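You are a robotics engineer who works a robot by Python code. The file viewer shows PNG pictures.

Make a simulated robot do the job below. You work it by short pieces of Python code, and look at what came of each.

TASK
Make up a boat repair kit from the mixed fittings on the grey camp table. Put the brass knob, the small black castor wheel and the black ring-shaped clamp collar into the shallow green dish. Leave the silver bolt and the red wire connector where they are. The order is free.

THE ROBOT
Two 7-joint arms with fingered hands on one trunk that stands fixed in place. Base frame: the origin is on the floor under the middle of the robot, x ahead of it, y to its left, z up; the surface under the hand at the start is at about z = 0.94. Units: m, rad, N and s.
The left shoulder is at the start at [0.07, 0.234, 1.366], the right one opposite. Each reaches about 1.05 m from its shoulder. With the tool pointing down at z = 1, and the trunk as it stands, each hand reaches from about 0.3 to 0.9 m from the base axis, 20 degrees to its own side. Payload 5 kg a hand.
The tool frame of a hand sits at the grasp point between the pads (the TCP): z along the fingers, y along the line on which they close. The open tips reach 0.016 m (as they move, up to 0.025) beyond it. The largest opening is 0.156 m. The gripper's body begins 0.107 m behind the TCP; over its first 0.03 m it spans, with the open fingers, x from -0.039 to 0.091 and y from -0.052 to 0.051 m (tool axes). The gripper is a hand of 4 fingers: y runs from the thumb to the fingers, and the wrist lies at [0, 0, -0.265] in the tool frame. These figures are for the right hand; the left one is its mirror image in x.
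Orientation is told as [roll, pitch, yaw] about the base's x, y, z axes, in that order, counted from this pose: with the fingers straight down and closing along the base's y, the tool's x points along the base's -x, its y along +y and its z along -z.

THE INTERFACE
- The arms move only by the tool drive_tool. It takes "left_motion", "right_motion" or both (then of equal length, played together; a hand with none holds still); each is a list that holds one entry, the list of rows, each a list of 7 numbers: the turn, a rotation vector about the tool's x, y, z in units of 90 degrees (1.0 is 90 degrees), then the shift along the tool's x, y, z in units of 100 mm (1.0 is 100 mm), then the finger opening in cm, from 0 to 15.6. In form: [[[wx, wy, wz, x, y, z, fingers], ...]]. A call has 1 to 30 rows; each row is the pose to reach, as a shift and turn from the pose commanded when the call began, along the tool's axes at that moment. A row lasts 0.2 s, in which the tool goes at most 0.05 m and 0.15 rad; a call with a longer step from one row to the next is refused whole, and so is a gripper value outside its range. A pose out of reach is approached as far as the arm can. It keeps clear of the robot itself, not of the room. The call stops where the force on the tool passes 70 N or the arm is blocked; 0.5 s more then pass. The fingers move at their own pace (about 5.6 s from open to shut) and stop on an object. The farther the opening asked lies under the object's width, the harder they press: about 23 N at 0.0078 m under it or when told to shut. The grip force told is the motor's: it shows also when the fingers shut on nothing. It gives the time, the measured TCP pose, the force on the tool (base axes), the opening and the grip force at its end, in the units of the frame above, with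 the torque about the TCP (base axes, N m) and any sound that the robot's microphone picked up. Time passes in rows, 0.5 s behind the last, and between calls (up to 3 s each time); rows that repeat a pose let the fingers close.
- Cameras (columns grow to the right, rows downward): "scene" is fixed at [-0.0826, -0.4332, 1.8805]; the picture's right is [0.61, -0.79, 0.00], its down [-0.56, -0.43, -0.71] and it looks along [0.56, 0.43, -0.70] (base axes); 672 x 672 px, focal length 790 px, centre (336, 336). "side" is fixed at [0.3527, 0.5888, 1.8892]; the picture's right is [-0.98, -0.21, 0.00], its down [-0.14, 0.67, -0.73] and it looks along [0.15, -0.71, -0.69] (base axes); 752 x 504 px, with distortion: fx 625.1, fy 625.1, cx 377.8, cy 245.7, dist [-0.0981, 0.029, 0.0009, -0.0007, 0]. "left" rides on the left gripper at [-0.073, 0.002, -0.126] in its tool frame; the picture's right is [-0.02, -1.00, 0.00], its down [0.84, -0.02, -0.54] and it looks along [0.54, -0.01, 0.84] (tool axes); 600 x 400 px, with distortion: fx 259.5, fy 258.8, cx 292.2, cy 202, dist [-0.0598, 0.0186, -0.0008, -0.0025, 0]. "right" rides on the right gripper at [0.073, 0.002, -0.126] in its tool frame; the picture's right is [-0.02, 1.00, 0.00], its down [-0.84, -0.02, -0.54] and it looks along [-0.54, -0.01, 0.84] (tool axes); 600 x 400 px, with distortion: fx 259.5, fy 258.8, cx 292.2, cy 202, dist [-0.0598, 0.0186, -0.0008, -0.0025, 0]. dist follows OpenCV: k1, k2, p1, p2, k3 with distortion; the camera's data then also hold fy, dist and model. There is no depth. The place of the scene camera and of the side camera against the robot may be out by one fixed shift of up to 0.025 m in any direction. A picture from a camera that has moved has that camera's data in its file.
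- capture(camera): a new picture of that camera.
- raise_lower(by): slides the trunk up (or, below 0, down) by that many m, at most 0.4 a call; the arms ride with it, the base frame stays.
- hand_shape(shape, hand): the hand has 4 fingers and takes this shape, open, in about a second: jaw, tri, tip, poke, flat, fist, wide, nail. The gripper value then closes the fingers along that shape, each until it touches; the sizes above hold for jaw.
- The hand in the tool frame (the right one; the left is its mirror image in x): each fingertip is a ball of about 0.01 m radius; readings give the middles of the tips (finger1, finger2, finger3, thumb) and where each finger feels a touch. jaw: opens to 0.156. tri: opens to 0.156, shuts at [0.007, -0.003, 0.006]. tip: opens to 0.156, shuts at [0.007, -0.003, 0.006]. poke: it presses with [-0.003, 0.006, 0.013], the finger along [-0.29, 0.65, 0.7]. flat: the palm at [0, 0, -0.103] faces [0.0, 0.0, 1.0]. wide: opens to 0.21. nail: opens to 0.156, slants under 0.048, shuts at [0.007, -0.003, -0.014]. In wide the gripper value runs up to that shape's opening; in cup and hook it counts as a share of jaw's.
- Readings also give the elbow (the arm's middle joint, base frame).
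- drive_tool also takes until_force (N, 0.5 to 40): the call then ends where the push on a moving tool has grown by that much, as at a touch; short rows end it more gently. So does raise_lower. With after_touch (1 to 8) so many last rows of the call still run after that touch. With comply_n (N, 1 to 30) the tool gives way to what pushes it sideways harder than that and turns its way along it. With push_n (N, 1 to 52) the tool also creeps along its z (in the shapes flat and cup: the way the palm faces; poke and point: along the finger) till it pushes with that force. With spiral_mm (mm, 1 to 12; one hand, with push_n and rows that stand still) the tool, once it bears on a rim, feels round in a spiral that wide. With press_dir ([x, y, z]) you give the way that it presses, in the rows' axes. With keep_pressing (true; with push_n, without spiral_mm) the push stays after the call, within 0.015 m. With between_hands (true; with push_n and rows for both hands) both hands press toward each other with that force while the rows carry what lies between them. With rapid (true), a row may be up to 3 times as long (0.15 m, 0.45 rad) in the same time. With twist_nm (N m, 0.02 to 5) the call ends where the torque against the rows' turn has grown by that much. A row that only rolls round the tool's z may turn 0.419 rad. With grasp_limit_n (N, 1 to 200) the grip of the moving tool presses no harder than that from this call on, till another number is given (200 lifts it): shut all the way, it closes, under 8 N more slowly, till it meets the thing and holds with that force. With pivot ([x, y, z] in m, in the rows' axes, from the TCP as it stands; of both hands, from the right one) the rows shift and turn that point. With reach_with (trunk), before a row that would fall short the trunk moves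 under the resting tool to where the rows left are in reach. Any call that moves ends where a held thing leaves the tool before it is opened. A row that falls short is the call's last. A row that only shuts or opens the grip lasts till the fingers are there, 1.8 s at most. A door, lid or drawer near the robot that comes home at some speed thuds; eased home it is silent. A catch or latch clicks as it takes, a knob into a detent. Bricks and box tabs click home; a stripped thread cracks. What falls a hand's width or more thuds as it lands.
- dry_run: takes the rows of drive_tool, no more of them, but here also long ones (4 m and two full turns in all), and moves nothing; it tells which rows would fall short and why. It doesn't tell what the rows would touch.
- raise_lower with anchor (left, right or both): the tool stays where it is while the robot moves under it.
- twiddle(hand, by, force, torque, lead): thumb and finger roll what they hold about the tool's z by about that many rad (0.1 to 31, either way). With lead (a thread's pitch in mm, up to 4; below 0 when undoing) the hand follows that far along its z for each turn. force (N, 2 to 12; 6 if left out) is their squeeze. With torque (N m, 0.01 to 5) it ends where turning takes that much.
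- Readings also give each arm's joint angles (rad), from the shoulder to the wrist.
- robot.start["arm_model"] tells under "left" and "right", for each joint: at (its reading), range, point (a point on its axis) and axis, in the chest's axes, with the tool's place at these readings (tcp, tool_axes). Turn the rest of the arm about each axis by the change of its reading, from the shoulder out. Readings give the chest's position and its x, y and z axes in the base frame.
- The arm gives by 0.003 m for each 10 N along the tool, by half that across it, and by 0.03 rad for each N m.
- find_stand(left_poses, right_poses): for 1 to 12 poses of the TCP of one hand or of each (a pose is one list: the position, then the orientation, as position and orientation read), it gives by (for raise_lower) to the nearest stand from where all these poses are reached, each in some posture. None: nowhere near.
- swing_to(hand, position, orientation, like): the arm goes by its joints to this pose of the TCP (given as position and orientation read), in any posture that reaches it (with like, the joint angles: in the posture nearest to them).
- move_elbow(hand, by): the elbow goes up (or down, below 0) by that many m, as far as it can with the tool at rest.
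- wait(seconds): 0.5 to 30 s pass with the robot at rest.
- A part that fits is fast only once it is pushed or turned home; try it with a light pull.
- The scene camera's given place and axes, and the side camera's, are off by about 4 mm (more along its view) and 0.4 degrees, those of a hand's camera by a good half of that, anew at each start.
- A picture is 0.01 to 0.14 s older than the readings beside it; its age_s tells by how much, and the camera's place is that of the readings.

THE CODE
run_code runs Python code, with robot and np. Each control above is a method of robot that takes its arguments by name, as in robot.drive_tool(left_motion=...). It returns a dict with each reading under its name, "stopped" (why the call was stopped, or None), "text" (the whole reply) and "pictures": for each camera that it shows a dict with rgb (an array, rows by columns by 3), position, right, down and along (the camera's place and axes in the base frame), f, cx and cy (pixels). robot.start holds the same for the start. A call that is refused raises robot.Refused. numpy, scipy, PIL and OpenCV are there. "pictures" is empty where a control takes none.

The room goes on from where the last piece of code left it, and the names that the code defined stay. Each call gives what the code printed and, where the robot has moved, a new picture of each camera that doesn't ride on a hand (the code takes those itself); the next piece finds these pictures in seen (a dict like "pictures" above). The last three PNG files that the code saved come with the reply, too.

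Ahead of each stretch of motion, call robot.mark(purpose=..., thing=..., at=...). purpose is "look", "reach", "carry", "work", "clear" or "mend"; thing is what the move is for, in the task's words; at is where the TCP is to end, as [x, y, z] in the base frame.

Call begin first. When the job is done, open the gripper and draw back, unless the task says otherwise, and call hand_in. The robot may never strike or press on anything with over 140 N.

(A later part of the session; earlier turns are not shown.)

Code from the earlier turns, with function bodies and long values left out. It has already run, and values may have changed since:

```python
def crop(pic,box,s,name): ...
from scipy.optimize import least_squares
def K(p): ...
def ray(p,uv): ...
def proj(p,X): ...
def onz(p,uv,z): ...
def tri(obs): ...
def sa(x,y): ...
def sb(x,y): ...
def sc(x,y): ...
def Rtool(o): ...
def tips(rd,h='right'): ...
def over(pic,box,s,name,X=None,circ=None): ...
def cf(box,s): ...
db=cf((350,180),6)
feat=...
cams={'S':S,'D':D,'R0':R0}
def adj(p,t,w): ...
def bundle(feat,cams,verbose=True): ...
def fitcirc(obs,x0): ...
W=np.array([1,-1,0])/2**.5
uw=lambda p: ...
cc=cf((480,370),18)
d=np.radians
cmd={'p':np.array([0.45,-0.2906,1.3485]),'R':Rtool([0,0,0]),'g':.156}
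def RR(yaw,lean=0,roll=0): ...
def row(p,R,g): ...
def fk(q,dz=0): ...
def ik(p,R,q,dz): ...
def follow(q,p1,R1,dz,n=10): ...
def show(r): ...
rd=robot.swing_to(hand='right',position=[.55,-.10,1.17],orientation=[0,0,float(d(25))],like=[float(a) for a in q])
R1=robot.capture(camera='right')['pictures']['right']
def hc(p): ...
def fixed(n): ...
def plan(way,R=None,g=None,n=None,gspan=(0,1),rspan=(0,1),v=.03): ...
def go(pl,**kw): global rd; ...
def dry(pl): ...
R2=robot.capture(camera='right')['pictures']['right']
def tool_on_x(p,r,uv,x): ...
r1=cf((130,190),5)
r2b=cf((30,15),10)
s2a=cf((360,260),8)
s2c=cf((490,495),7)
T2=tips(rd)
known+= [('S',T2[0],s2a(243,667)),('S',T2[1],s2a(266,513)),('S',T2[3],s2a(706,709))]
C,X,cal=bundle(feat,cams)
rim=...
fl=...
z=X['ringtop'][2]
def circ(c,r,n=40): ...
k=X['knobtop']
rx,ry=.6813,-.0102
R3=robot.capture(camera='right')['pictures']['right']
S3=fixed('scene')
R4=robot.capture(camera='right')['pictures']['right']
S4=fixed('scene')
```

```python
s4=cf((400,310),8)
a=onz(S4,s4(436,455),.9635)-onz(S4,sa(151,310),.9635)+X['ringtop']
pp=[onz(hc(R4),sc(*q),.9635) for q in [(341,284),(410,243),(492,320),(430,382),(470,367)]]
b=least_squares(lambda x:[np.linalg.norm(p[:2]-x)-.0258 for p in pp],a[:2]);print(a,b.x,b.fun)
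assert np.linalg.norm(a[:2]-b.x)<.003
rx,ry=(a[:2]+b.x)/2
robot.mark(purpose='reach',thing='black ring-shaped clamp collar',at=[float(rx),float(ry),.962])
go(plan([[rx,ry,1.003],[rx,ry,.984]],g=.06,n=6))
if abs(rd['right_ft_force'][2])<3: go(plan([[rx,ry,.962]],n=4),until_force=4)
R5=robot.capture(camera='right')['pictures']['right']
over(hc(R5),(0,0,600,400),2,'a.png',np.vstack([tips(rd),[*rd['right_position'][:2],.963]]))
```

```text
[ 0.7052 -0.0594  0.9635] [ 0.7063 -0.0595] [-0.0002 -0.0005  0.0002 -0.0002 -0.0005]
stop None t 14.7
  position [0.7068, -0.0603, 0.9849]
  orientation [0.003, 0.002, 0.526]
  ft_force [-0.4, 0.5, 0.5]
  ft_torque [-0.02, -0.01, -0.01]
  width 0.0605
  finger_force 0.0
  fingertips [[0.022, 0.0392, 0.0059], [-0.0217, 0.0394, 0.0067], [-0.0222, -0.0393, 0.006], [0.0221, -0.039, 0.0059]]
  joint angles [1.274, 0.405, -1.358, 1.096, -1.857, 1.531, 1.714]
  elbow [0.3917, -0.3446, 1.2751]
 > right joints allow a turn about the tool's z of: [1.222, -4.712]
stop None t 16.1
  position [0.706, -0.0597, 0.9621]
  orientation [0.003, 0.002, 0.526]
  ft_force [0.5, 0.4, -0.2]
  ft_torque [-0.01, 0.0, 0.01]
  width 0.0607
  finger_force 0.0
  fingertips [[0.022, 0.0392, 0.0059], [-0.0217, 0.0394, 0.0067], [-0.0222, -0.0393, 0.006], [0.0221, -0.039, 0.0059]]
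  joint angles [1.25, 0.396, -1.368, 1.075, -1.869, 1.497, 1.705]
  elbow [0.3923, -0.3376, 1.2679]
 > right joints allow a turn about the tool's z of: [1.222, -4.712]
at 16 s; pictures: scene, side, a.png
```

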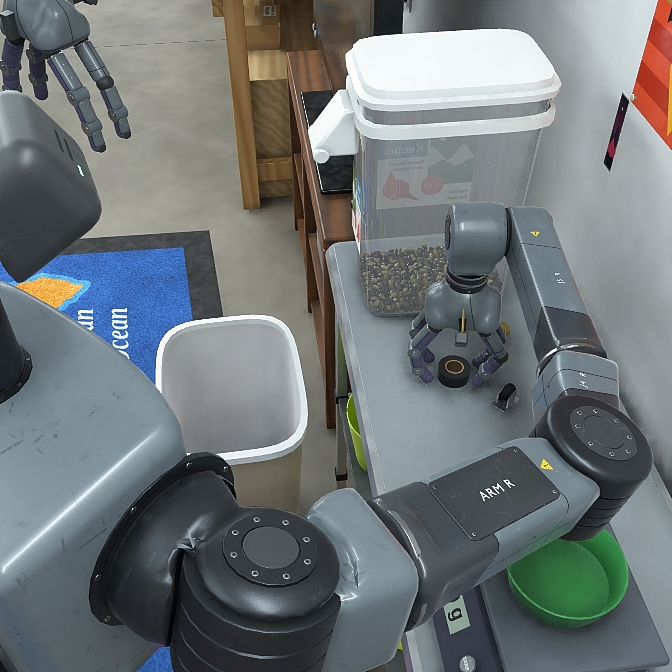

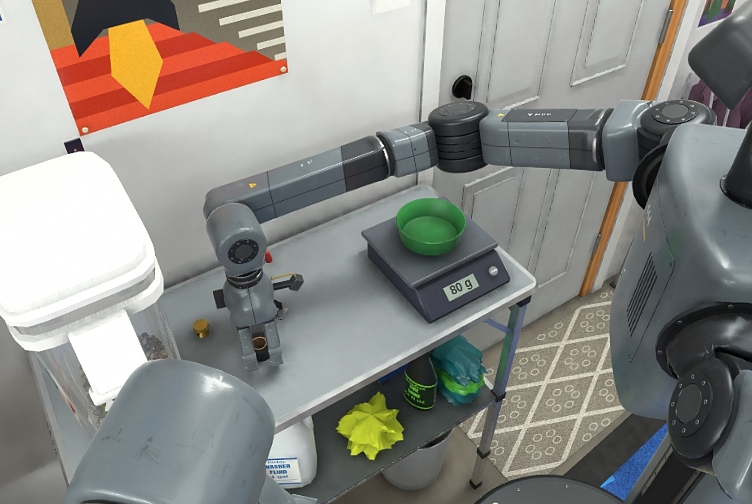

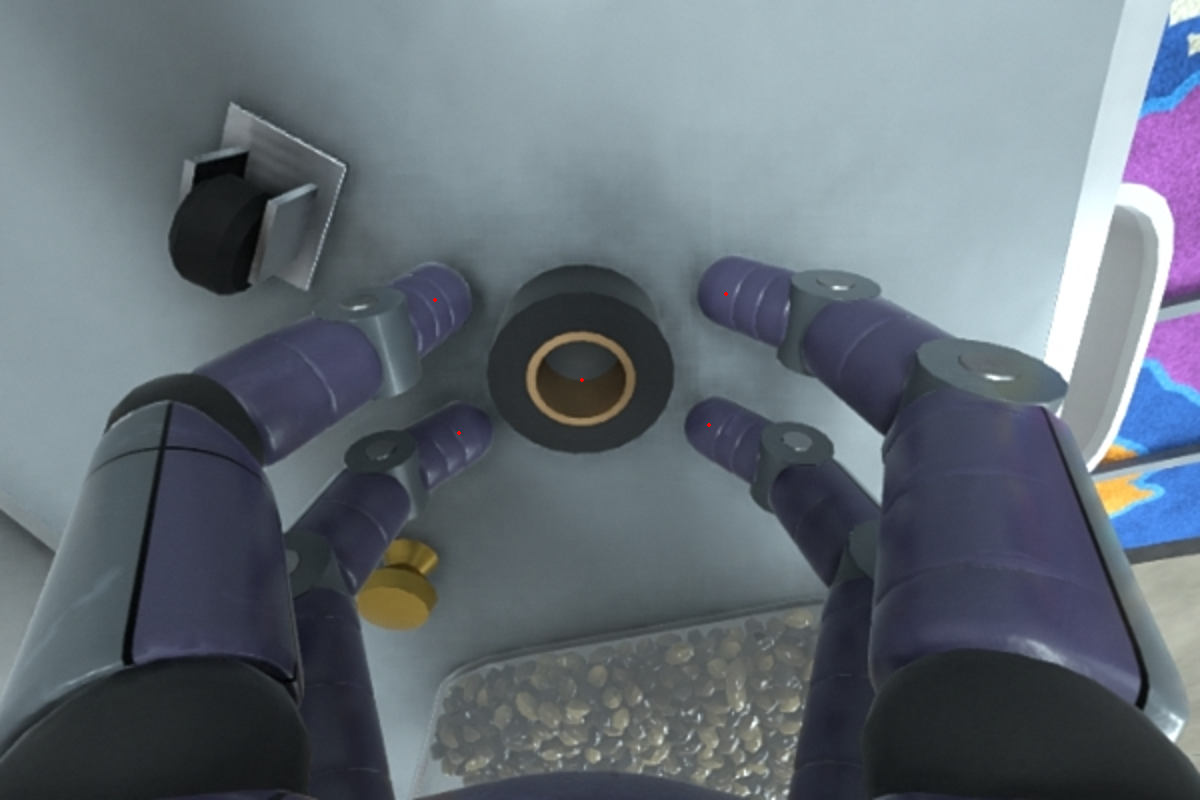

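```python
rd5=rd
go([(cmd['p'],cmd['R'],0.)],grasp_limit_n=10)
R6=robot.capture(camera='right')['pictures']['right'];rd6=rd
over(hc(R6),(100,100,500,300),3,'a.png',np.vstack([tips(rd),[*rd['right_position'][:2],.963]]))
S6=fixed('scene')
over(S6,(400,300,520,400),9,'b.png',tips(rd),.01)
```

```text
stop None t 18.1
  position [0.7058, -0.0589, 0.9601]
  orientation [0.003, 0.001, 0.526]
  ft_force [-0.1, -0.6, -0.3]
  ft_torque [-0.03, -0.06, 0.03]
  width 0.0316
  finger_force 10.2
  fingertips [[0.0221, 0.0234, 0.0048], [-0.023, 0.0223, 0.0052], [-0.0226, -0.0236, 0.0048], [0.0227, -0.0237, 0.0063]]
  joint angles [1.25, 0.396, -1.368, 1.075, -1.871, 1.496, 1.707]
  elbow [0.3923, -0.3376, 1.2679]
 > right_mean force: [0.07, -0.07, 0.05]
 > right_touch: [[0.0169, 0.0188, 0.0053], [-0.0177, 0.0167, 0.0048], [-0.0163, -0.0201, 0.0052], [0.0185, -0.0182, 0.0059]]
 > right joints allow a turn about the tool's z of: [1.222, -4.712]
at 18 s; pictures: scene, side, a.png, b.png
```

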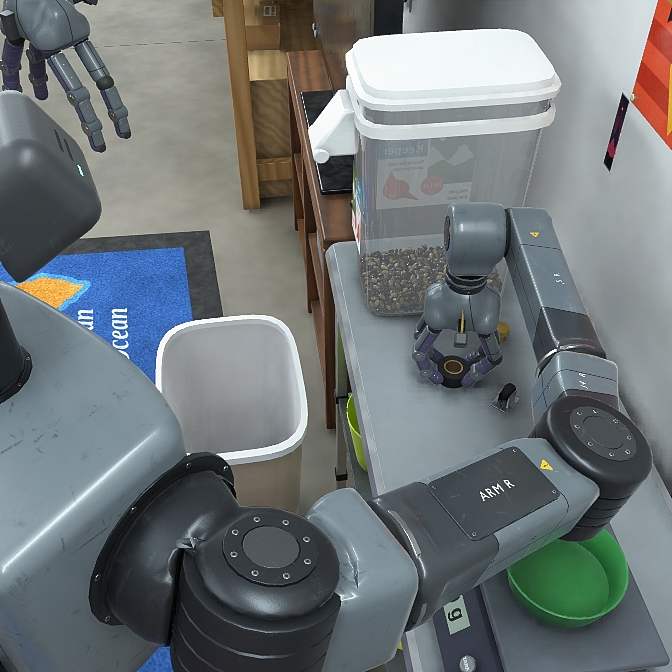

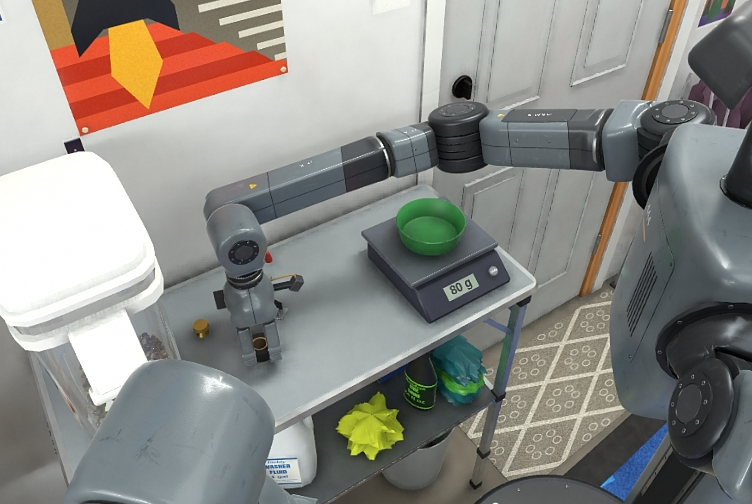

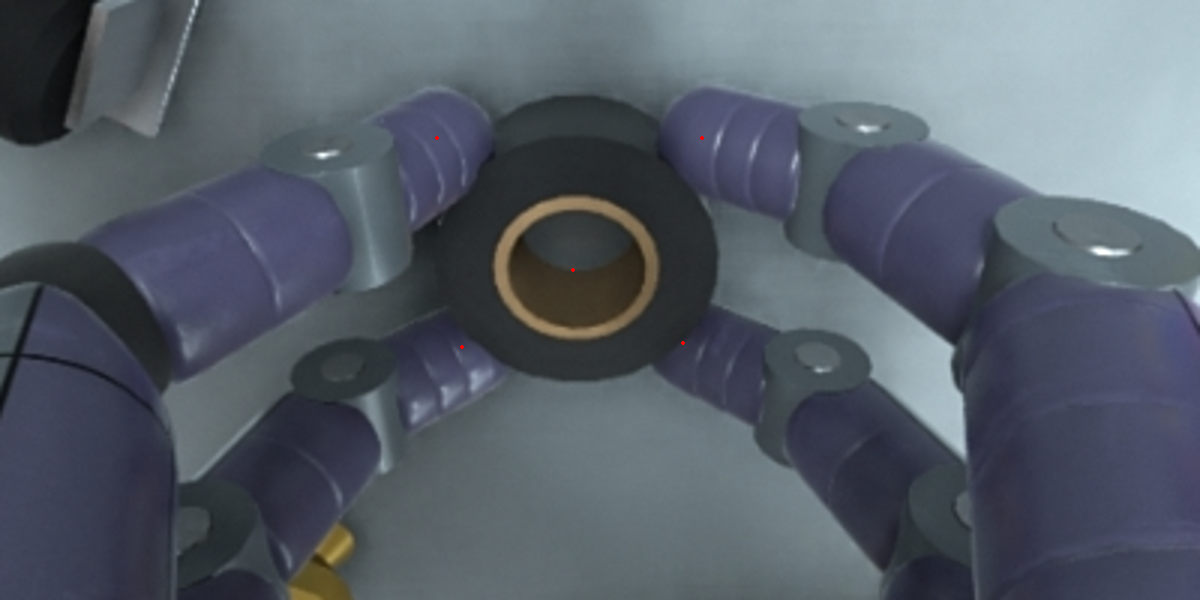

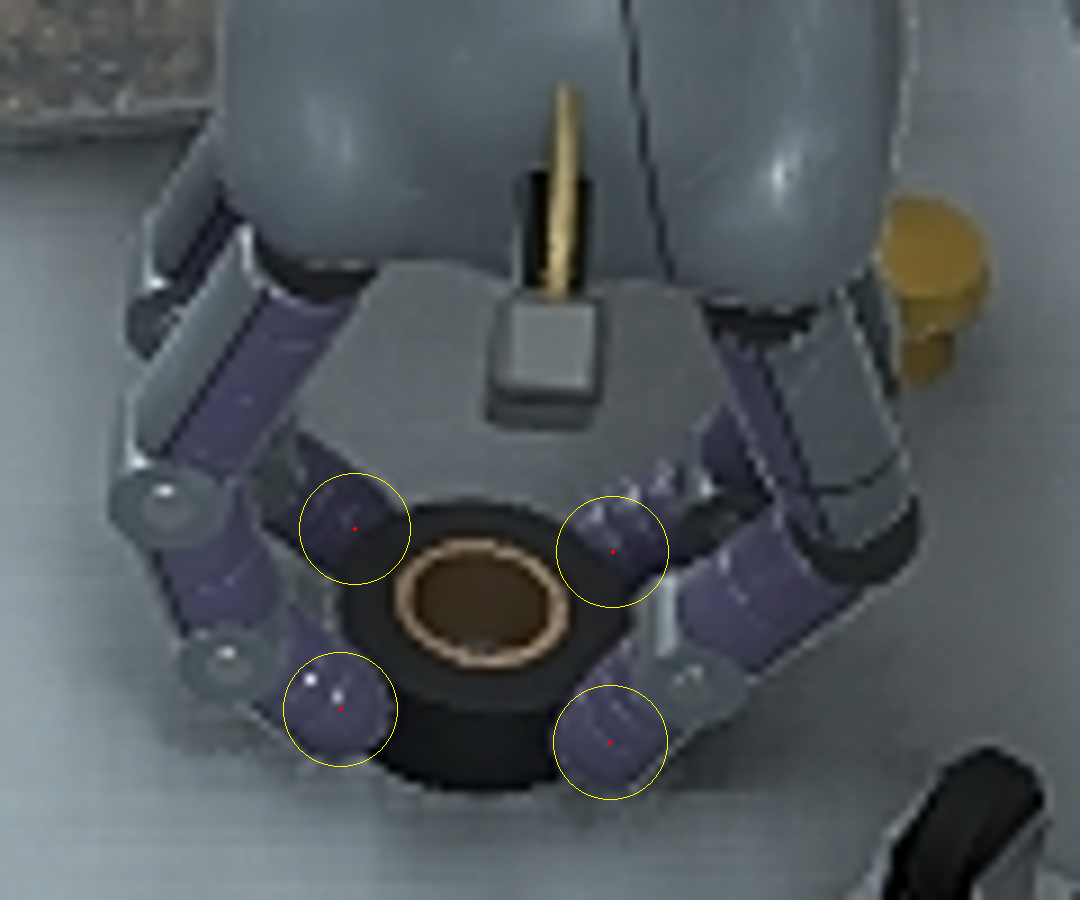

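```python
r6=cf((100,100),3);s6=cf((400,300),9)
Rm=Rtool(rd6['right_orientation'])
for nm,a,b in [('f1 dist',(864,123),(228,662)),('f1 mid',(1098,235),(166,505)),('th dist',(328,149),(695,683))]:
    Xj,e=tri([(hc(R6),r6(*a)),(S6,s6(*b))]);print(nm,Rm.T@(Xj-rd6['right_position']),e)
for nm,uv,x in [('f1',(864,123),.032),('th',(328,149),.032),('f2',(817,357),-.013),('f3',(343,367),-.013)]:
    print(nm,tool_on_x(hc(R6),rd6,r6(*uv),x))
```

```text
f1 dist [ 0.0318  0.0443 -0.015 ] [array([-0.3, -0.3]), array([-0.1, -0.1])]
f1 mid [ 0.0331  0.0577 -0.0536] [array([-0.5, -0.9]), array([-0.1, -0.2])]
th dist [ 0.0307 -0.0351 -0.0189] [array([-0.4,  0.2]), array([-0.1,  0. ])]
f1 [ 0.032   0.0442 -0.016 ]
th [ 0.032  -0.0338 -0.0221]
f2 [-0.013   0.0442 -0.0138]
f3 [-0.013  -0.0421 -0.0139]
at 18 s; pictures: none, as the robot has not moved
```

```python
from scipy.optimize import differential_evolution
def fingers(yt):
    out=[]
    for x,sg,th in [(.022,1,0),(-.022,1,0),(-.022,-1,0),(.022,-1,1)]:
        yd=.0435+(yt-.023)*.76-(.007 if th else 0);zd=-.0145-(.003 if th else 0);ym=.057+(yt-.023)*.4
        a=np.array([x,sg*yt,.0055,.009]);b=np.array([x,sg*yd,zd,.0105]);c=np.array([x,sg*ym,-.054,.012])
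        out+=[a+(b-a)*s for s in(0,.25,.5,.75,1)]+[b+(c-b)*s for s in(.2,.5,1)]
    return np.array(out)
HD=.0386
def d_wall(Pn):
    r=np.hypot(Pn[:,0],Pn[:,1]);q=np.stack([r,Pn[:,2]],1);a=np.array([.0568,0]);b=np.array([.068,HD]);t=np.clip((q-a)@(b-a)/((b-a)@(b-a)),0,1)
    v=q-(a+t[:,None]*(b-a));return np.linalg.norm(v,axis=1)*np.where((v[:,0]>0)&(q[:,1]<HD),-1,1)
def d_cyl(Pn,c,r,h):
    a=np.hypot(Pn[:,0]-c[0],Pn[:,1]-c[1])-r;b=Pn[:,2]-h
    return np.hypot(np.maximum(a,0),np.maximum(b,0))+np.minimum(np.maximum(a,b),0)
def d_box(Pn,c,yaw,hx,hy,h):
    cs,sn=np.cos(d(yaw)),np.sin(d(yaw));x=Pn[:,0]-c[0];y=Pn[:,1]-c[1]
    q=np.stack([abs(cs*x+sn*y)-hx,abs(-sn*x+cs*y)-hy,Pn[:,2]-h],1)
    return np.linalg.norm(np.maximum(q,0),axis=1)+np.minimum(q.max(1),0)
def d_cas(Pn,c,yaw): return np.minimum(d_box(Pn,c,yaw,.0197,.0145,.003),d_box(Pn,c,yaw,.016,.009,.033))
def RRf(yaw,lean):
    cy,sy,cl,sl=np.cos(d(yaw)),np.sin(d(yaw)),np.cos(d(lean)),np.sin(d(lean))
    return np.array([[-cy*cl,-sy,cy*sl],[-sy*cl,cy,sy*sl],[-sl,0,-cl]])
FK_,FC_=fingers(.0275),fingers(.0225)
def place(F,c,h,yaw,lean): return (F[:,:3]-[.022,0,.0055])@RRf(yaw,lean).T+[c[0],c[1],h]
def clear(x,off,order,detail=False):
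    k,ky,kl,c,cy,cl=x[0:2],x[2],x[3],x[4:6],x[6],x[7];ring=(off,0)
    A=place(FK_,k,.019,ky,kl);B=place(FC_,c,.018,cy,cl)
    cs,sn=np.cos(d(cy)),np.sin(d(cy))
    o={'kw':(d_wall(A)-FK_[:,3]).min(),'cw':(d_wall(B)-FC_[:,3]).min(),
       'kr':(d_cyl(A,ring,.0255,.022)-FK_[:,3]).min(),'cr':(d_cyl(B,ring,.0255,.022)-FC_[:,3]).min(),
       'x':(d_cyl(B,k,.0155,.025)-FC_[:,3]).min() if order=='kc' else (d_cas(A,c,cy)-FK_[:,3]).min(),
       'KR':np.hypot(k[0]-off,k[1])-.041,'CR':d_cas(np.array([[off,0,0]]),c,cy)[0]-.0255,'KC':d_cas(np.array([[*k,0]]),c,cy)[0]-.0155,
       'CW':.0568-max(np.hypot(c[0]+a*cs-b*sn,c[1]+a*sn+b*cs) for a in(-.0197,.0197) for b in(-.0145,.0145))}
    return {a:round(b*1000,1) for a,b in o.items()} if detail else -min(o.values())
for off in(.007,.018,.026):
  for order in('kc','ck'):
    s=differential_evolution(clear,[(-.045,.045),(-.045,.045),(-100,100),(10,35),(-.045,.045),(-.045,.045),(-100,100),(0,35)],args=(off,order),seed=1,maxiter=120,popsize=12,polish=False)
    print(off,order,s.x,clear(s.x,off,order,True))
```

```text
0.007 kc [  0.0265  -0.0352 -52.8274  29.5052  -0.0364  -0.0029   0.705   14.8449] {'kw': np.float64(-1.5), 'cw': np.float64(-1.7), 'kr': np.float64(10.9), 'cr': np.float64(-1.7), 'x': np.float64(-0.7), 'KR': np.float64(-0.7), 'CR': np.float64(-1.8), 'KC': np.float64(31.2), 'CW': np.float64(-1.8)}
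0.007 ck [-0.0017  0.0434 93.3201 32.7993 -0.0361 -0.0057  5.2143 14.8985] {'kw': np.float64(-0.2), 'cw': np.float64(-1.7), 'kr': np.float64(12.4), 'cr': np.float64(-1.7), 'x': np.float64(14.3), 'KR': np.float64(3.3), 'CR': np.float64(-1.8), 'KC': np.float64(21.1), 'CW': np.float64(-1.8)}
0.018 kc [ -0.016    0.0248 -64.8056  16.9184  -0.026   -0.014   21.5255  20.8579] {'kw': np.float64(0.8), 'cw': np.float64(0.8), 'kr': np.float64(0.8), 'cr': np.float64(2.7), 'x': np.float64(0.8), 'KR': np.float64(1.0), 'CR': np.float64(0.8), 'KC': np.float64(2.8), 'CW': np.float64(4.6)}
0.018 ck [-0.0033  0.0401 99.6799 30.587  -0.0288 -0.0038  0.7125 19.378 ] {'kw': np.float64(2.2), 'cw': np.float64(1.6), 'kr': np.float64(8.1), 'cr': np.float64(1.6), 'x': np.float64(6.1), 'KR': np.float64(4.4), 'CR': np.float64(1.6), 'KC': np.float64(14.2), 'CW': np.float64(5.1)}
0.026 kc [ -0.0079  -0.0259  63.9907  17.8089  -0.0223   0.0131 -37.2391  23.6372] {'kw': np.float64(1.5), 'cw': np.float64(1.8), 'kr': np.float64(1.5), 'cr': np.float64(4.6), 'x': np.float64(1.6), 'KR': np.float64(1.7), 'CR': np.float64(1.5), 'KC': np.float64(1.7), 'CW': np.float64(8.1)}
0.026 ck [ -0.0203   0.0167 -44.9979  17.1534  -0.0184  -0.0154  19.1192  21.0791] {'kw': np.float64(1.4), 'cw': np.float64(1.0), 'kr': np.float64(1.0), 'cr': np.float64(2.8), 'x': np.float64(0.9), 'KR': np.float64(8.3), 'CR': np.float64(1.8), 'KC': np.float64(0.9), 'CW': np.float64(8.8)}
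at 18 s; pictures: none, as the robot has not moved
```

```python
DC=np.array([.4384,-.3612,1.0158])
qc=np.array(rd['right_joint angles'])
qd,_=follow(qc,[.44,-.36,1.1],RR(30),0)
def tcp_for(c,h,yaw,lean): return np.array([c[0],c[1],h])-RRf(yaw,lean)@[.022,0,.0055]
for nm,r,ln in[('near',-.026,22),('far',.039,38)]:
    for yw in(-60,-30,0,15,30,45,60,90,110):
        c=DC[:2]+r*np.array([np.cos(d(yw)),np.sin(d(yw))]);pp=tcp_for(c,1.034,yw,ln)
        q,e=follow(qd,pp,RR(yw,ln),0);pt=fk(q)[2]
        print(nm,yw,np.round(q,2),round(e,2),'elbow',np.round(pt[3],2),'wrist w',round(pt[5]@W,3))
from scipy.optimize import minimize
for off in(.022,.028):
  for cy in(0,-20,20):
    for ky in(60,75,90):
        best=None
        for order in('kc','ck'):
            f=lambda z:clear(np.array([z[0],z[1],ky,40,z[2],z[3],cy,22]),off,order)
            s=differential_evolution(f,[(-.03,.03),(0,.045),(-.045,0),(-.03,.03)],seed=1,maxiter=40,popsize=10,polish=False)
            print(off,cy,ky,order,s.x,round(-s.fun*1000,1))
```

```text
near -60 [ 2.56  2.11 -2.56  2.44 -2.28  1.75  2.99] 4.52 elbow [ 0.   -0.54  1.21] wrist w 0.467
near -30 [ 1.19  1.77 -1.35  2.41 -2.01  1.28  2.84] 0.0 elbow [ 0.04 -0.58  1.39] wrist w 0.462
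near 0 [ 1.19  1.94 -1.42  2.38 -1.83  1.    2.11] 0.0 elbow [-0.02 -0.57  1.41] wrist w 0.49
near 15 [ 1.19  1.98 -1.45  2.33 -1.68  0.92  1.71] 0.0 elbow [-0.03 -0.57  1.41] wrist w 0.512
near 30 [ 1.2   1.98 -1.49  2.27 -1.52  0.91  1.3 ] 0.0 elbow [-0.03 -0.57  1.41] wrist w 0.538
near 45 [ 1.21  1.95 -1.51  2.2  -1.39  0.95  0.94] 0.0 elbow [-0.02 -0.57  1.4 ] wrist w 0.565
near 60 [ 1.21  1.9  -1.51  2.12 -1.29  1.03  0.62] 0.0 elbow [-0.01 -0.58  1.4 ] wrist w 0.593
near 90 [ 1.19  1.76 -1.46  1.96 -1.21  1.24  0.1 ] 0.0 elbow [ 0.04 -0.59  1.38] wrist w 0.641
near 110 [ 1.17  1.65 -1.41  1.87 -1.23  1.39 -0.2 ] 0.0 elbow [ 0.08 -0.59  1.37] wrist w 0.662
far -60 [ 2.5   2.08 -2.56  2.46 -2.55  1.69  2.99] 4.4 elbow [-0.   -0.55  1.22] wrist w 0.463
far -30 [ 1.19  1.74 -1.4   2.43 -2.35  1.22  2.98] 0.0 elbow [ 0.05 -0.59  1.38] wrist w 0.459
far 0 [ 1.22  1.91 -1.49  2.39 -2.11  0.76  2.3 ] 0.0 elbow [-0.01 -0.58  1.4 ] wrist w 0.488
far 15 [ 1.2   1.95 -1.53  2.32 -1.82  0.6   1.79] 0.0 elbow [-0.02 -0.57  1.4 ] wrist w 0.51
far 30 [ 1.21  1.96 -1.6   2.25 -1.46  0.56  1.2 ] 0.0 elbow [-0.03 -0.57  1.4 ] wrist w 0.537
far 45 [ 1.25  1.93 -1.66  2.18 -1.19  0.65  0.73] 0.0 elbow [-0.02 -0.57  1.39] wrist w 0.565
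far 60 [ 1.25  1.88 -1.67  2.11 -1.04  0.8   0.4 ] 0.0 elbow [-0.   -0.58  1.39] wrist w 0.594
far 90 [ 1.2   1.74 -1.58  1.96 -0.94  1.13 -0.05] 0.0 elbow [ 0.05 -0.59  1.38] wrist w 0.643
far 110 [ 1.17  1.63 -1.51  1.87 -0.98  1.36 -0.29] 0.0 elbow [ 0.08 -0.59  1.36] wrist w 0.665
0.022 0 60 kc [ 0.0237  0.0398 -0.0258 -0.0066] -1.2
0.022 0 60 ck [ 0.0237  0.0398 -0.0258 -0.0066] -1.2
0.022 0 75 kc [ 0.0125  0.0423 -0.0259 -0.0015] 0.4
0.022 0 75 ck [ 0.0125  0.0422 -0.0248 -0.0029] 0.4
0.022 0 90 kc [ 0.0018  0.041  -0.0256 -0.0032] 2.4
0.022 0 90 ck [ 0.0017  0.041  -0.0256 -0.0033] 2.4
0.022 -20 60 kc [ 0.0237  0.0398 -0.0237  0.0076] -1.2
0.022 -20 60 ck [ 0.0237  0.0398 -0.027   0.0091] -1.2
0.022 -20 75 kc [ 0.0125  0.0423 -0.0271  0.0042] 0.4
0.022 -20 75 ck [ 0.0125  0.0423 -0.0252  0.0068] 0.4
0.022 -20 90 kc [ 0.0064  0.0391 -0.0274  0.0064] 1.1
0.022 -20 90 ck [ 0.0015  0.042  -0.026   0.0055] 1.8
0.022 20 60 kc [ 0.0237  0.0398 -0.0273 -0.0143] -1.2
0.022 20 60 ck [ 0.0237  0.0398 -0.0273 -0.0143] -1.2
0.022 20 75 kc [ 0.0125  0.0423 -0.0253 -0.0124] 0.4
0.022 20 75 ck [ 0.0125  0.0423 -0.0253 -0.0124] 0.4
0.022 20 90 kc [ 0.0015  0.0421 -0.0233 -0.0126] 1.7
0.022 20 90 ck [ 0.0023  0.0405 -0.0238 -0.0121] 2.0
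0.028 0 60 kc [ 0.0245  0.0421 -0.0158 -0.0154] -3.0
0.028 0 60 ck [ 0.0245  0.0421 -0.0158 -0.0154] -3.0
0.028 0 75 kc [ 0.0126  0.0441 -0.023  -0.0037] -0.9
0.028 0 75 ck [ 0.0126  0.0442 -0.0185 -0.0007] -0.9
0.028 0 90 kc [ 0.0015  0.0421 -0.0218 -0.0022] 1.8
0.028 0 90 ck [ 0.0015  0.0421 -0.023  -0.0033] 1.8
0.028 -20 60 kc [ 0.0245  0.0421 -0.0272  0.0005] -3.0
0.028 -20 60 ck [ 0.0245  0.0421 -0.0179 -0.0035] -3.0
0.028 -20 75 kc [ 0.0126  0.0442 -0.0264  0.0082] -0.9
0.028 -20 75 ck [ 0.0126  0.0442 -0.0185  0.0075] -0.9
0.028 -20 90 kc [ 0.006   0.0398 -0.0277  0.0064] 0.9
0.028 -20 90 ck [ 0.0015  0.0421 -0.0219  0.0021] 1.8
0.028 20 60 kc [ 0.0245  0.0421 -0.0192 -0.0168] -3.0
0.028 20 60 ck [ 0.0245  0.0421 -0.019  -0.0112] -3.0
0.028 20 75 kc [ 0.0126  0.0442 -0.0236 -0.0073] -0.9
0.028 20 75 ck [ 0.0126  0.0442 -0.0236 -0.0073] -0.9
0.028 20 90 kc [ 0.0015  0.0421 -0.0174 -0.014 ] 1.7
0.028 20 90 ck [ 0.0015  0.0421 -0.0201 -0.0111] 1.8
at 18 s; pictures: none, as the robot has not moved
```

```python
for off in(.02,.027):
  for nm,bd in {'knob far, castor near':[(-.04,.02),(0,.045),(70,115),(30,48),(-.045,0),(-.035,.01),(0,50),(10,32)],
              'both far':[(-.045,0),(-.045,0),(200,260),(30,48),(-.045,0),(0,.04),(120,190),(30,55)]}.items():
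    for order in('kc','ck'):
        s=differential_evolution(clear,bd,args=(off,order),seed=2,maxiter=100,popsize=10,polish=False)
        print(off,nm,order,s.x,{a:float(b) for a,b in clear(s.x,off,order,True).items()})
```

```text
0.02 knob far, castor near kc [-0.0049  0.0407 98.6709 40.1015 -0.0273 -0.0036  0.5421 20.1328] {'kw': 2.1, 'cw': 2.1, 'kr': 5.5, 'cr': 2.1, 'x': 3.6, 'KR': 6.7, 'CR': 2.1, 'KC': 14.3, 'CW': 6.5}
0.02 knob far, castor near ck [-0.0021  0.0394 99.0092 32.5464 -0.0272 -0.0045  2.3883 20.1322] {'kw': 2.4, 'cw': 2.1, 'kr': 6.7, 'cr': 2.1, 'x': 6.1, 'KR': 4.2, 'CR': 2.2, 'KC': 13.8, 'CW': 6.5}
0.02 both far kc [ -0.0077  -0.0372 259.9354  44.4751  -0.0273   0.0156 150.1658  48.6266] {'kw': 3.6, 'cw': 3.9, 'kr': 3.6, 'cr': 8.4, 'x': 3.7, 'KR': 5.4, 'CR': 3.6, 'KC': 16.5, 'CW': 3.6}
0.02 both far ck [ -0.0106  -0.0369 256.8903  46.0372  -0.0288   0.0109 159.3444  52.4264] {'kw': 4.3, 'cw': 6.0, 'kr': 4.4, 'cr': 9.4, 'x': 4.4, 'KR': 7.0, 'CR': 4.3, 'KC': 12.2, 'CW': 4.3}
0.027 knob far, castor near kc [ -0.0074   0.0383 104.0233  42.8122  -0.0215  -0.008   12.7235  22.4922] {'kw': 3.8, 'cw': 3.9, 'kr': 4.2, 'cr': 3.8, 'x': 4.2, 'KR': 10.5, 'CR': 3.9, 'KC': 12.4, 'CW': 10.9}
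0.027 knob far, castor near ck [ -0.0081   0.038  104.9925  43.959   -0.0217  -0.0069   9.7372  22.627 ] {'kw': 4.0, 'cw': 3.9, 'kr': 4.1, 'cr': 3.9, 'x': 4.3, 'KR': 10.8, 'CR': 4.0, 'KC': 12.0, 'CW': 11.0}
0.027 both far kc [ -0.0143  -0.025  237.7444  47.7579  -0.0212   0.022  132.8447  48.9689] {'kw': 4.3, 'cw': 4.3, 'kr': 4.3, 'cr': 4.3, 'x': 4.3, 'KR': 7.3, 'CR': 4.3, 'KC': 7.6, 'CW': 4.3}
0.027 both far ck [ -0.0159  -0.0344 248.3875  47.9945  -0.0227   0.0183 142.0912  52.1102] {'kw': 4.7, 'cw': 5.8, 'kr': 5.6, 'cr': 5.6, 'x': 7.6, 'KR': 14.0, 'CR': 5.3, 'KC': 13.7, 'CW': 5.7}
at 18 s; pictures: none, as the robot has not moved
```

```python
h=-20;hv=np.array([np.cos(d(h)),np.sin(d(h)),0])
tp=DC+hv*.004
pl=plan([[rx,ry,1.04],[.62,-.16,1.125],[tp[0],tp[1],1.135],[tp[0],tp[1],1.086]],RR(h),v=.045)
t=robot.dry_run(right_motion=[[row(*a) for a in pl]+[row([tp[0],tp[1],1.037],RR(h),0),row(tcp_for(DC+hv*.008,1.031,h,25),RR(h,25),0)]])['text'];print(len(pl),t)
assert t.startswith('every')
robot.mark(purpose='carry',thing='black ring-shaped clamp collar',at=[float(tp[0]),float(tp[1]),1.037])
go(pl)
R7=robot.capture(camera='right')['pictures']['right']
over(hc(R7),(100,20,500,320),3,'a.png',np.vstack([circ(DC,.0568),circ(DC+[0,0,HD],.0689)]))
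```

```text
17 every row is in reach
right fingertips at the last pose, as now bent (base frame): [[0.454, -0.342, 1.031], [0.491, -0.356, 1.05], [0.475, -0.4, 1.05], [0.437, -0.386, 1.03]]
stop None t 22.0
  position [0.4407, -0.3622, 1.0845]
  orientation [0.002, 0.003, -0.351]
  ft_force [0.4, -0.9, -0.4]
  ft_torque [0.02, 0.04, 0.0]
  width 0.0314
  finger_force 9.7
  fingertips [[0.0221, 0.0234, 0.0048], [-0.0223, 0.0216, 0.005], [-0.0224, -0.0234, 0.005], [0.0237, -0.023, 0.006]]
  joint angles [1.127, 1.634, -1.18, 2.122, -1.576, 1.515, 2.417]
  elbow [0.0846, -0.5827, 1.3728]
 > right_touch: [[0.0166, 0.0182, 0.0052], [-0.0187, 0.0168, 0.0045], [-0.0173, -0.0189, 0.0051], [0.0187, -0.0178, 0.0045]]
 > right joints allow a turn about the tool's z of: [0.524, -5.411]
at 22 s; pictures: scene, side, a.png
```

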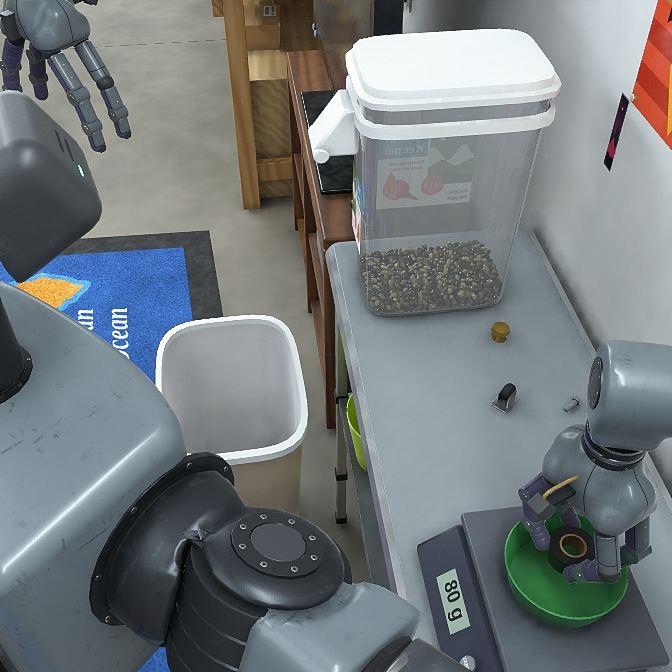

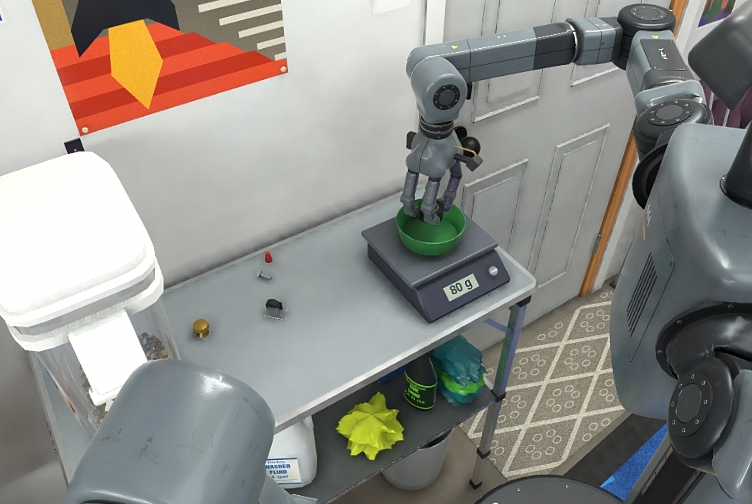

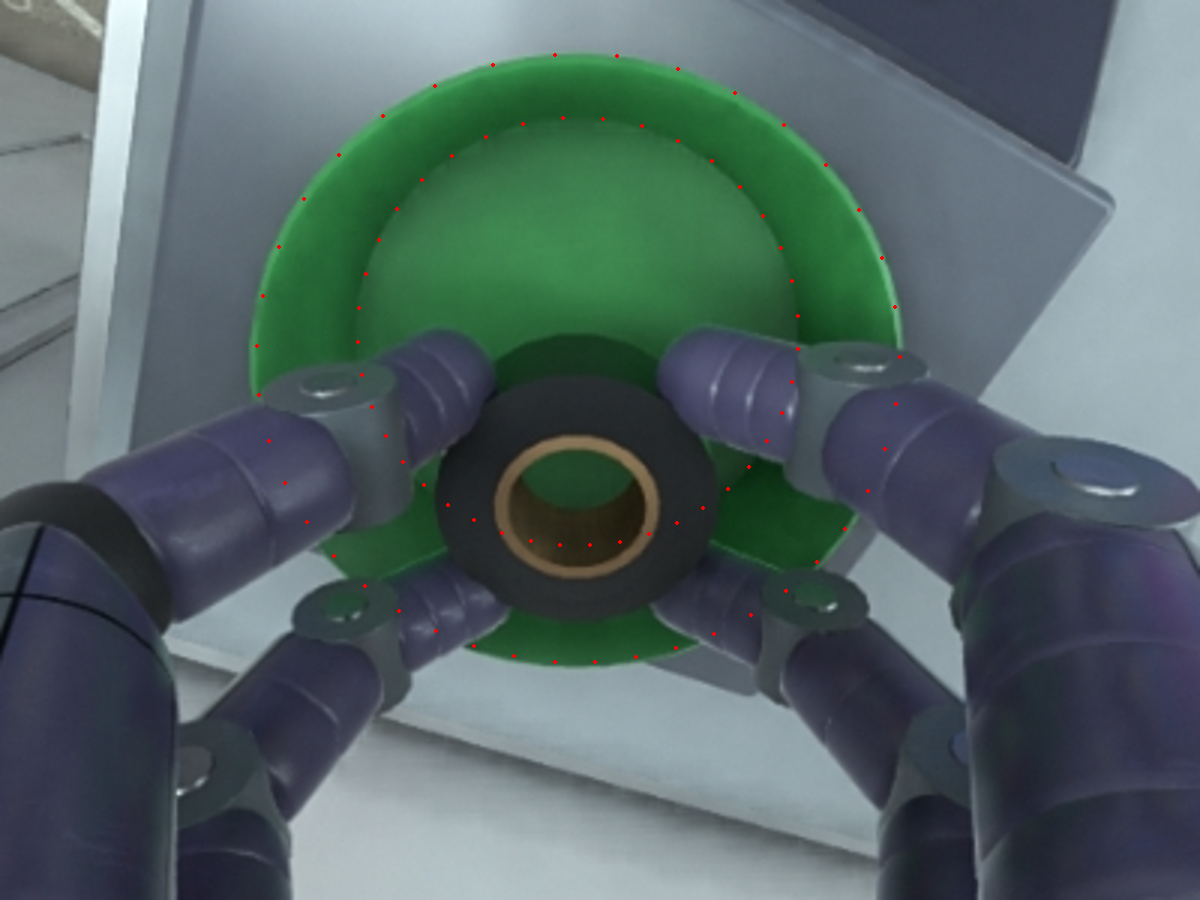

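```python
go(plan([[tp[0],tp[1],1.0355]],n=6),until_force=2.5)
def look(extra=None):
    global RH,SH,DH
    RH=hc(robot.capture(camera='right')['pictures']['right']);SH=fixed('scene');DH=fixed('side')
    E=[circ(DC,.0568),circ(DC+[0,0,HD],.0689)]+([] if extra is None else [extra])
    over(RH,(70,20,520,350),3,'a.png',np.vstack(E))
    over(SH,(410,460,660,660),4,'b.png');over(DH,(370,160,520,310),6,'c.png')
look()
```

```text
stop None t 24.6
  position [0.4419, -0.3616, 1.0348]
  orientation [-0.001, -0.001, -0.349]
  ft_force [0.0, 0.3, -0.2]
  ft_torque [-0.01, 0.02, 0.03]
  width 0.0314
  finger_force 9.5
  fingertips [[0.0221, 0.0234, 0.0048], [-0.0223, 0.0216, 0.005], [-0.0224, -0.0234, 0.005], [0.0237, -0.023, 0.006]]
  joint angles [1.058, 1.614, -1.227, 2.11, -1.648, 1.414, 2.426]
  elbow [0.0883, -0.5866, 1.37]
 > right_touch: [[0.0167, 0.0188, 0.0058], [-0.0179, 0.0176, 0.0042], [-0.0167, -0.0194, 0.0047], [0.0198, -0.0175, 0.0053]]
 > right joints allow a turn about the tool's z of: [0.524, -5.411]
at 25 s; pictures: scene, side, a.png, b.png, c.png
```

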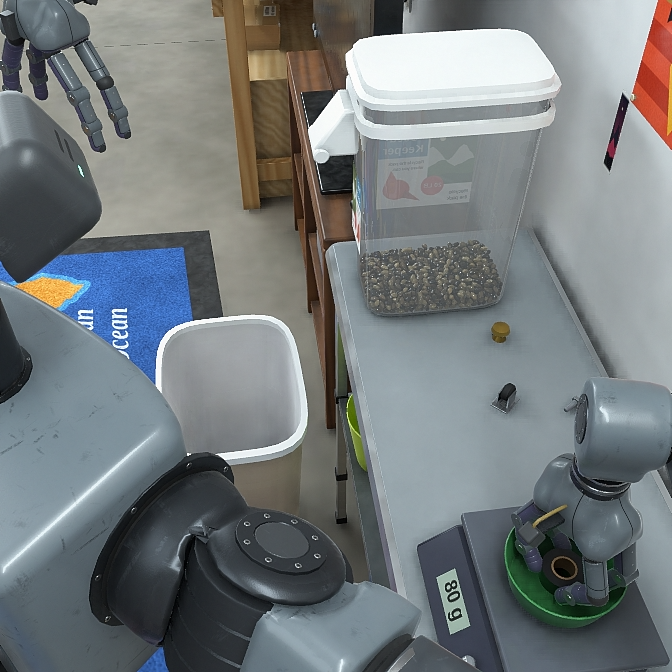

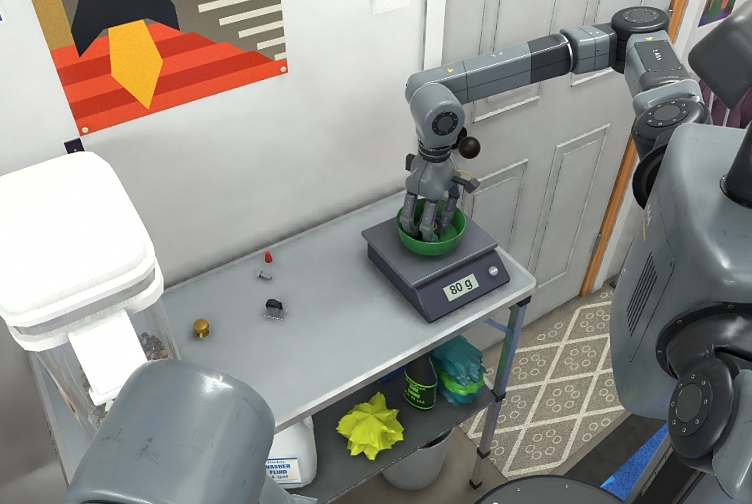

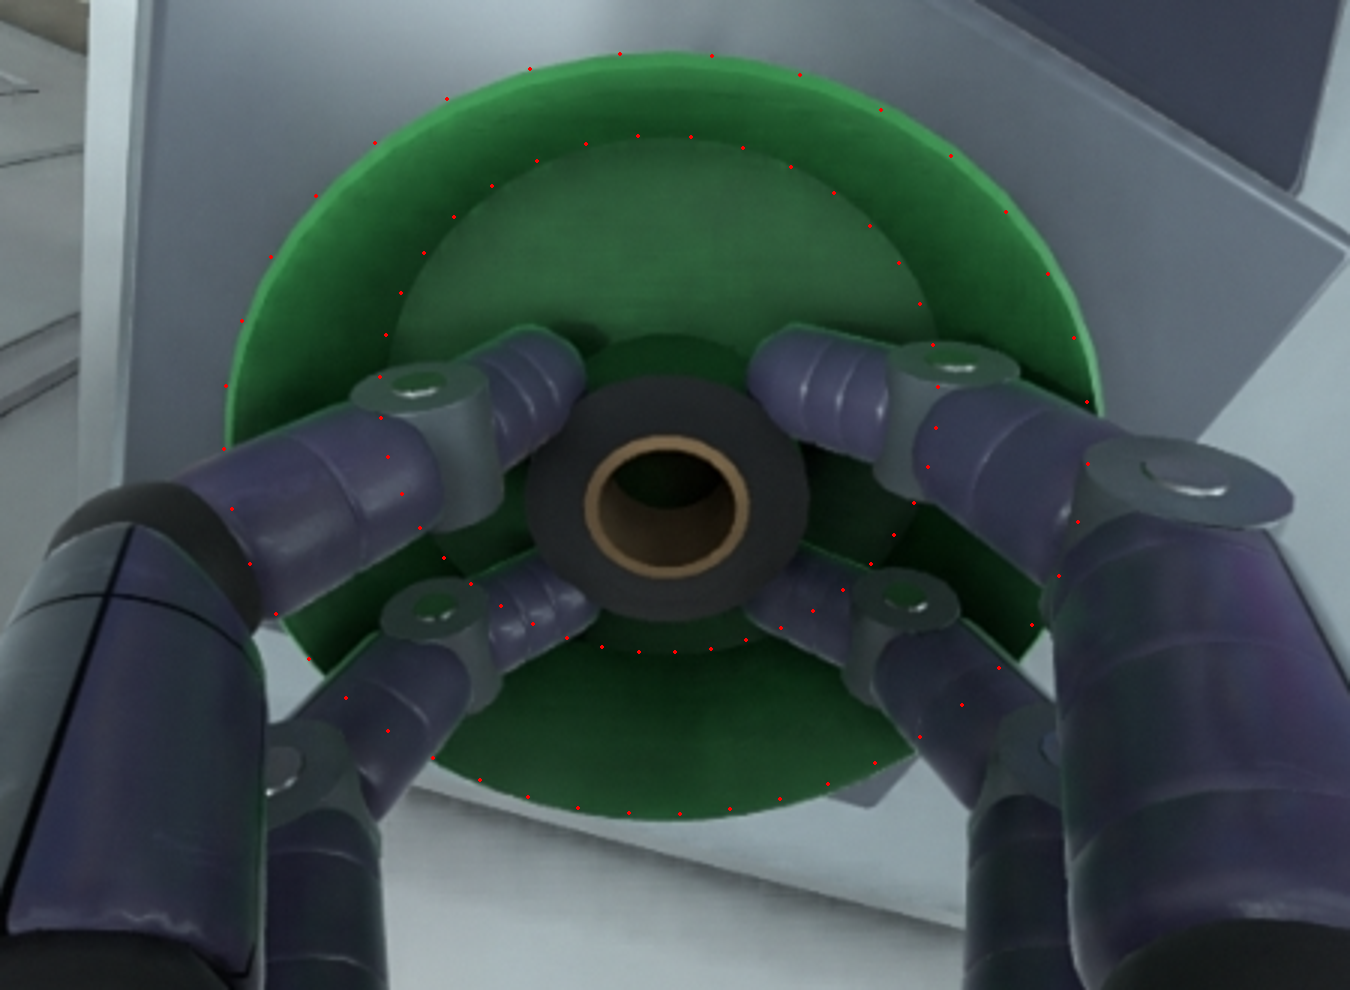

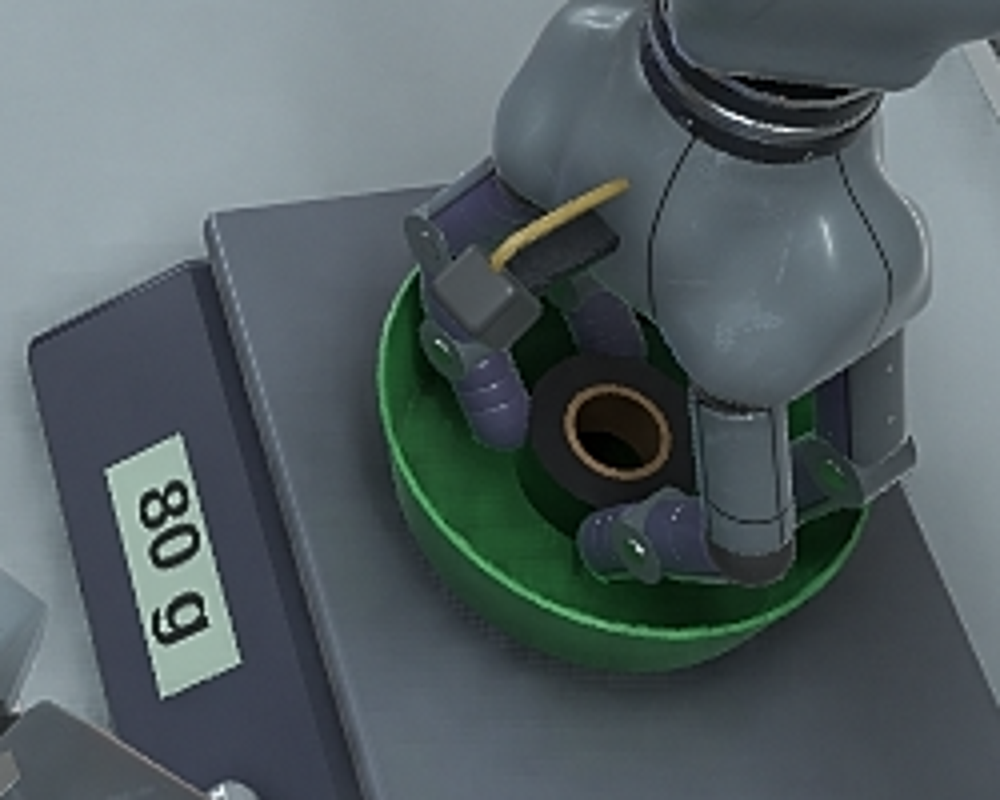

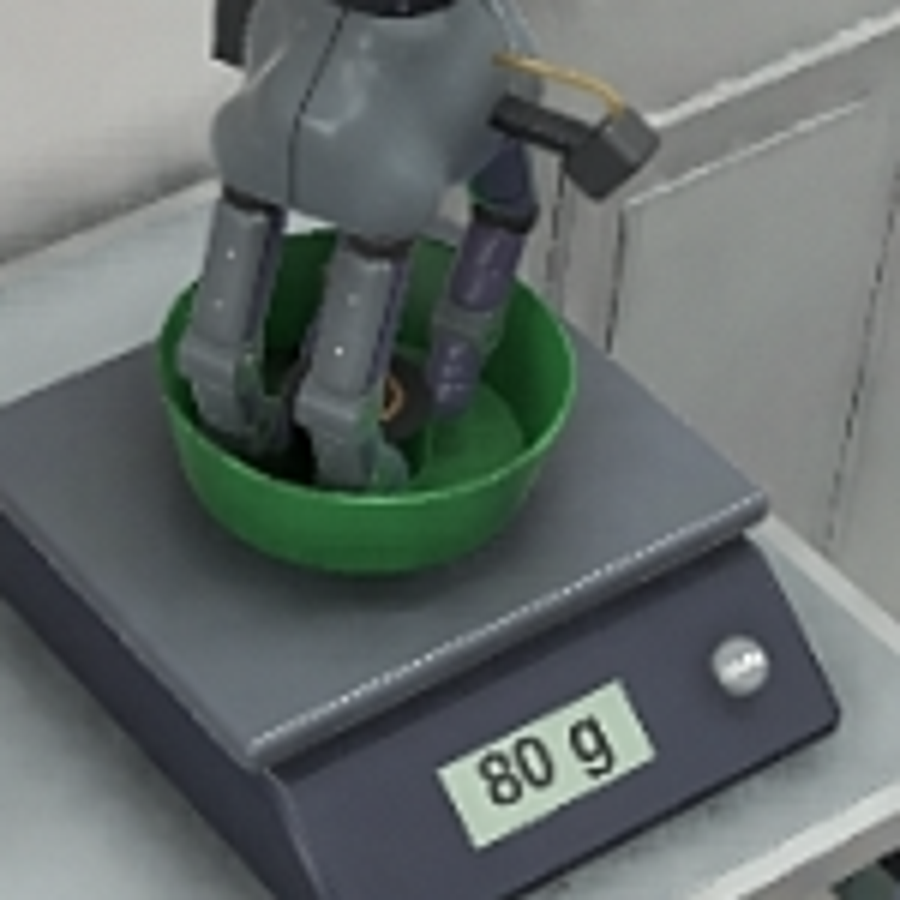

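```python
go([(np.array([tp[0],tp[1],z]),cmd['R'],0.) for z in(1.0345,1.0335,1.0325)],until_force=1.5)
go([(cmd['p'],cmd['R'],.039)])
look()
```

```text
stop stopped in row 3 (right hand): the force on the tool changed by as much as was asked; the commanded pose now lies on the row's line, as far along as the tool got t 26.0
  position [0.4412, -0.3622, 1.0322]
  orientation [-0.002, -0.001, -0.349]
  ft_force [0.8, 0.6, -1.2]
  ft_torque [0.02, 0.03, 0.0]
  width 0.0315
  finger_force 10.1
  fingertips [[0.0221, 0.0234, 0.0048], [-0.0223, 0.0216, 0.005], [-0.0224, -0.0234, 0.005], [0.0235, -0.023, 0.0052]]
  joint angles [1.054, 1.614, -1.23, 2.108, -1.651, 1.408, 2.426]
  elbow [0.0883, -0.5866, 1.37]
 > right_touch: [[0.0165, 0.0178, 0.0052], [-0.0183, 0.0173, 0.0051], [-0.0173, -0.0193, 0.0049], [0.0187, -0.0183, 0.0039]]
 > right joints allow a turn about the tool's z of: [0.524, -5.411]
 > stopped in row 3 (right hand): the force on the tool changed by as much as was asked; the commanded pose now lies on the row's line, as far along as the tool got
stop None t 26.8
  position [0.4412, -0.3624, 1.0323]
  orientation [-0.001, -0.001, -0.349]
  ft_force [-0.3, -0.1, 0.1]
  ft_torque [0.01, -0.03, 0.02]
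  width 0.0388
  finger_force 0.0
  fingertips [[0.0224, 0.0267, 0.0054], [-0.022, 0.0249, 0.0054], [-0.0227, -0.027, 0.0061], [0.023, -0.0274, 0.0057]]
  joint angles [1.054, 1.614, -1.23, 2.11, -1.651, 1.408, 2.426]
  elbow [0.0883, -0.5866, 1.37]
 > right_mean force: [0.14, -0.19, -0.1]
 > right_touch: [-, [-0.0265, 0.0579, -0.0211], [-0.0241, -0.0607, -0.0206], -]
 > right joints allow a turn about the tool's z of: [0.524, -5.411]
at 27 s; pictures: scene, side, a.png, b.png, c.png
```

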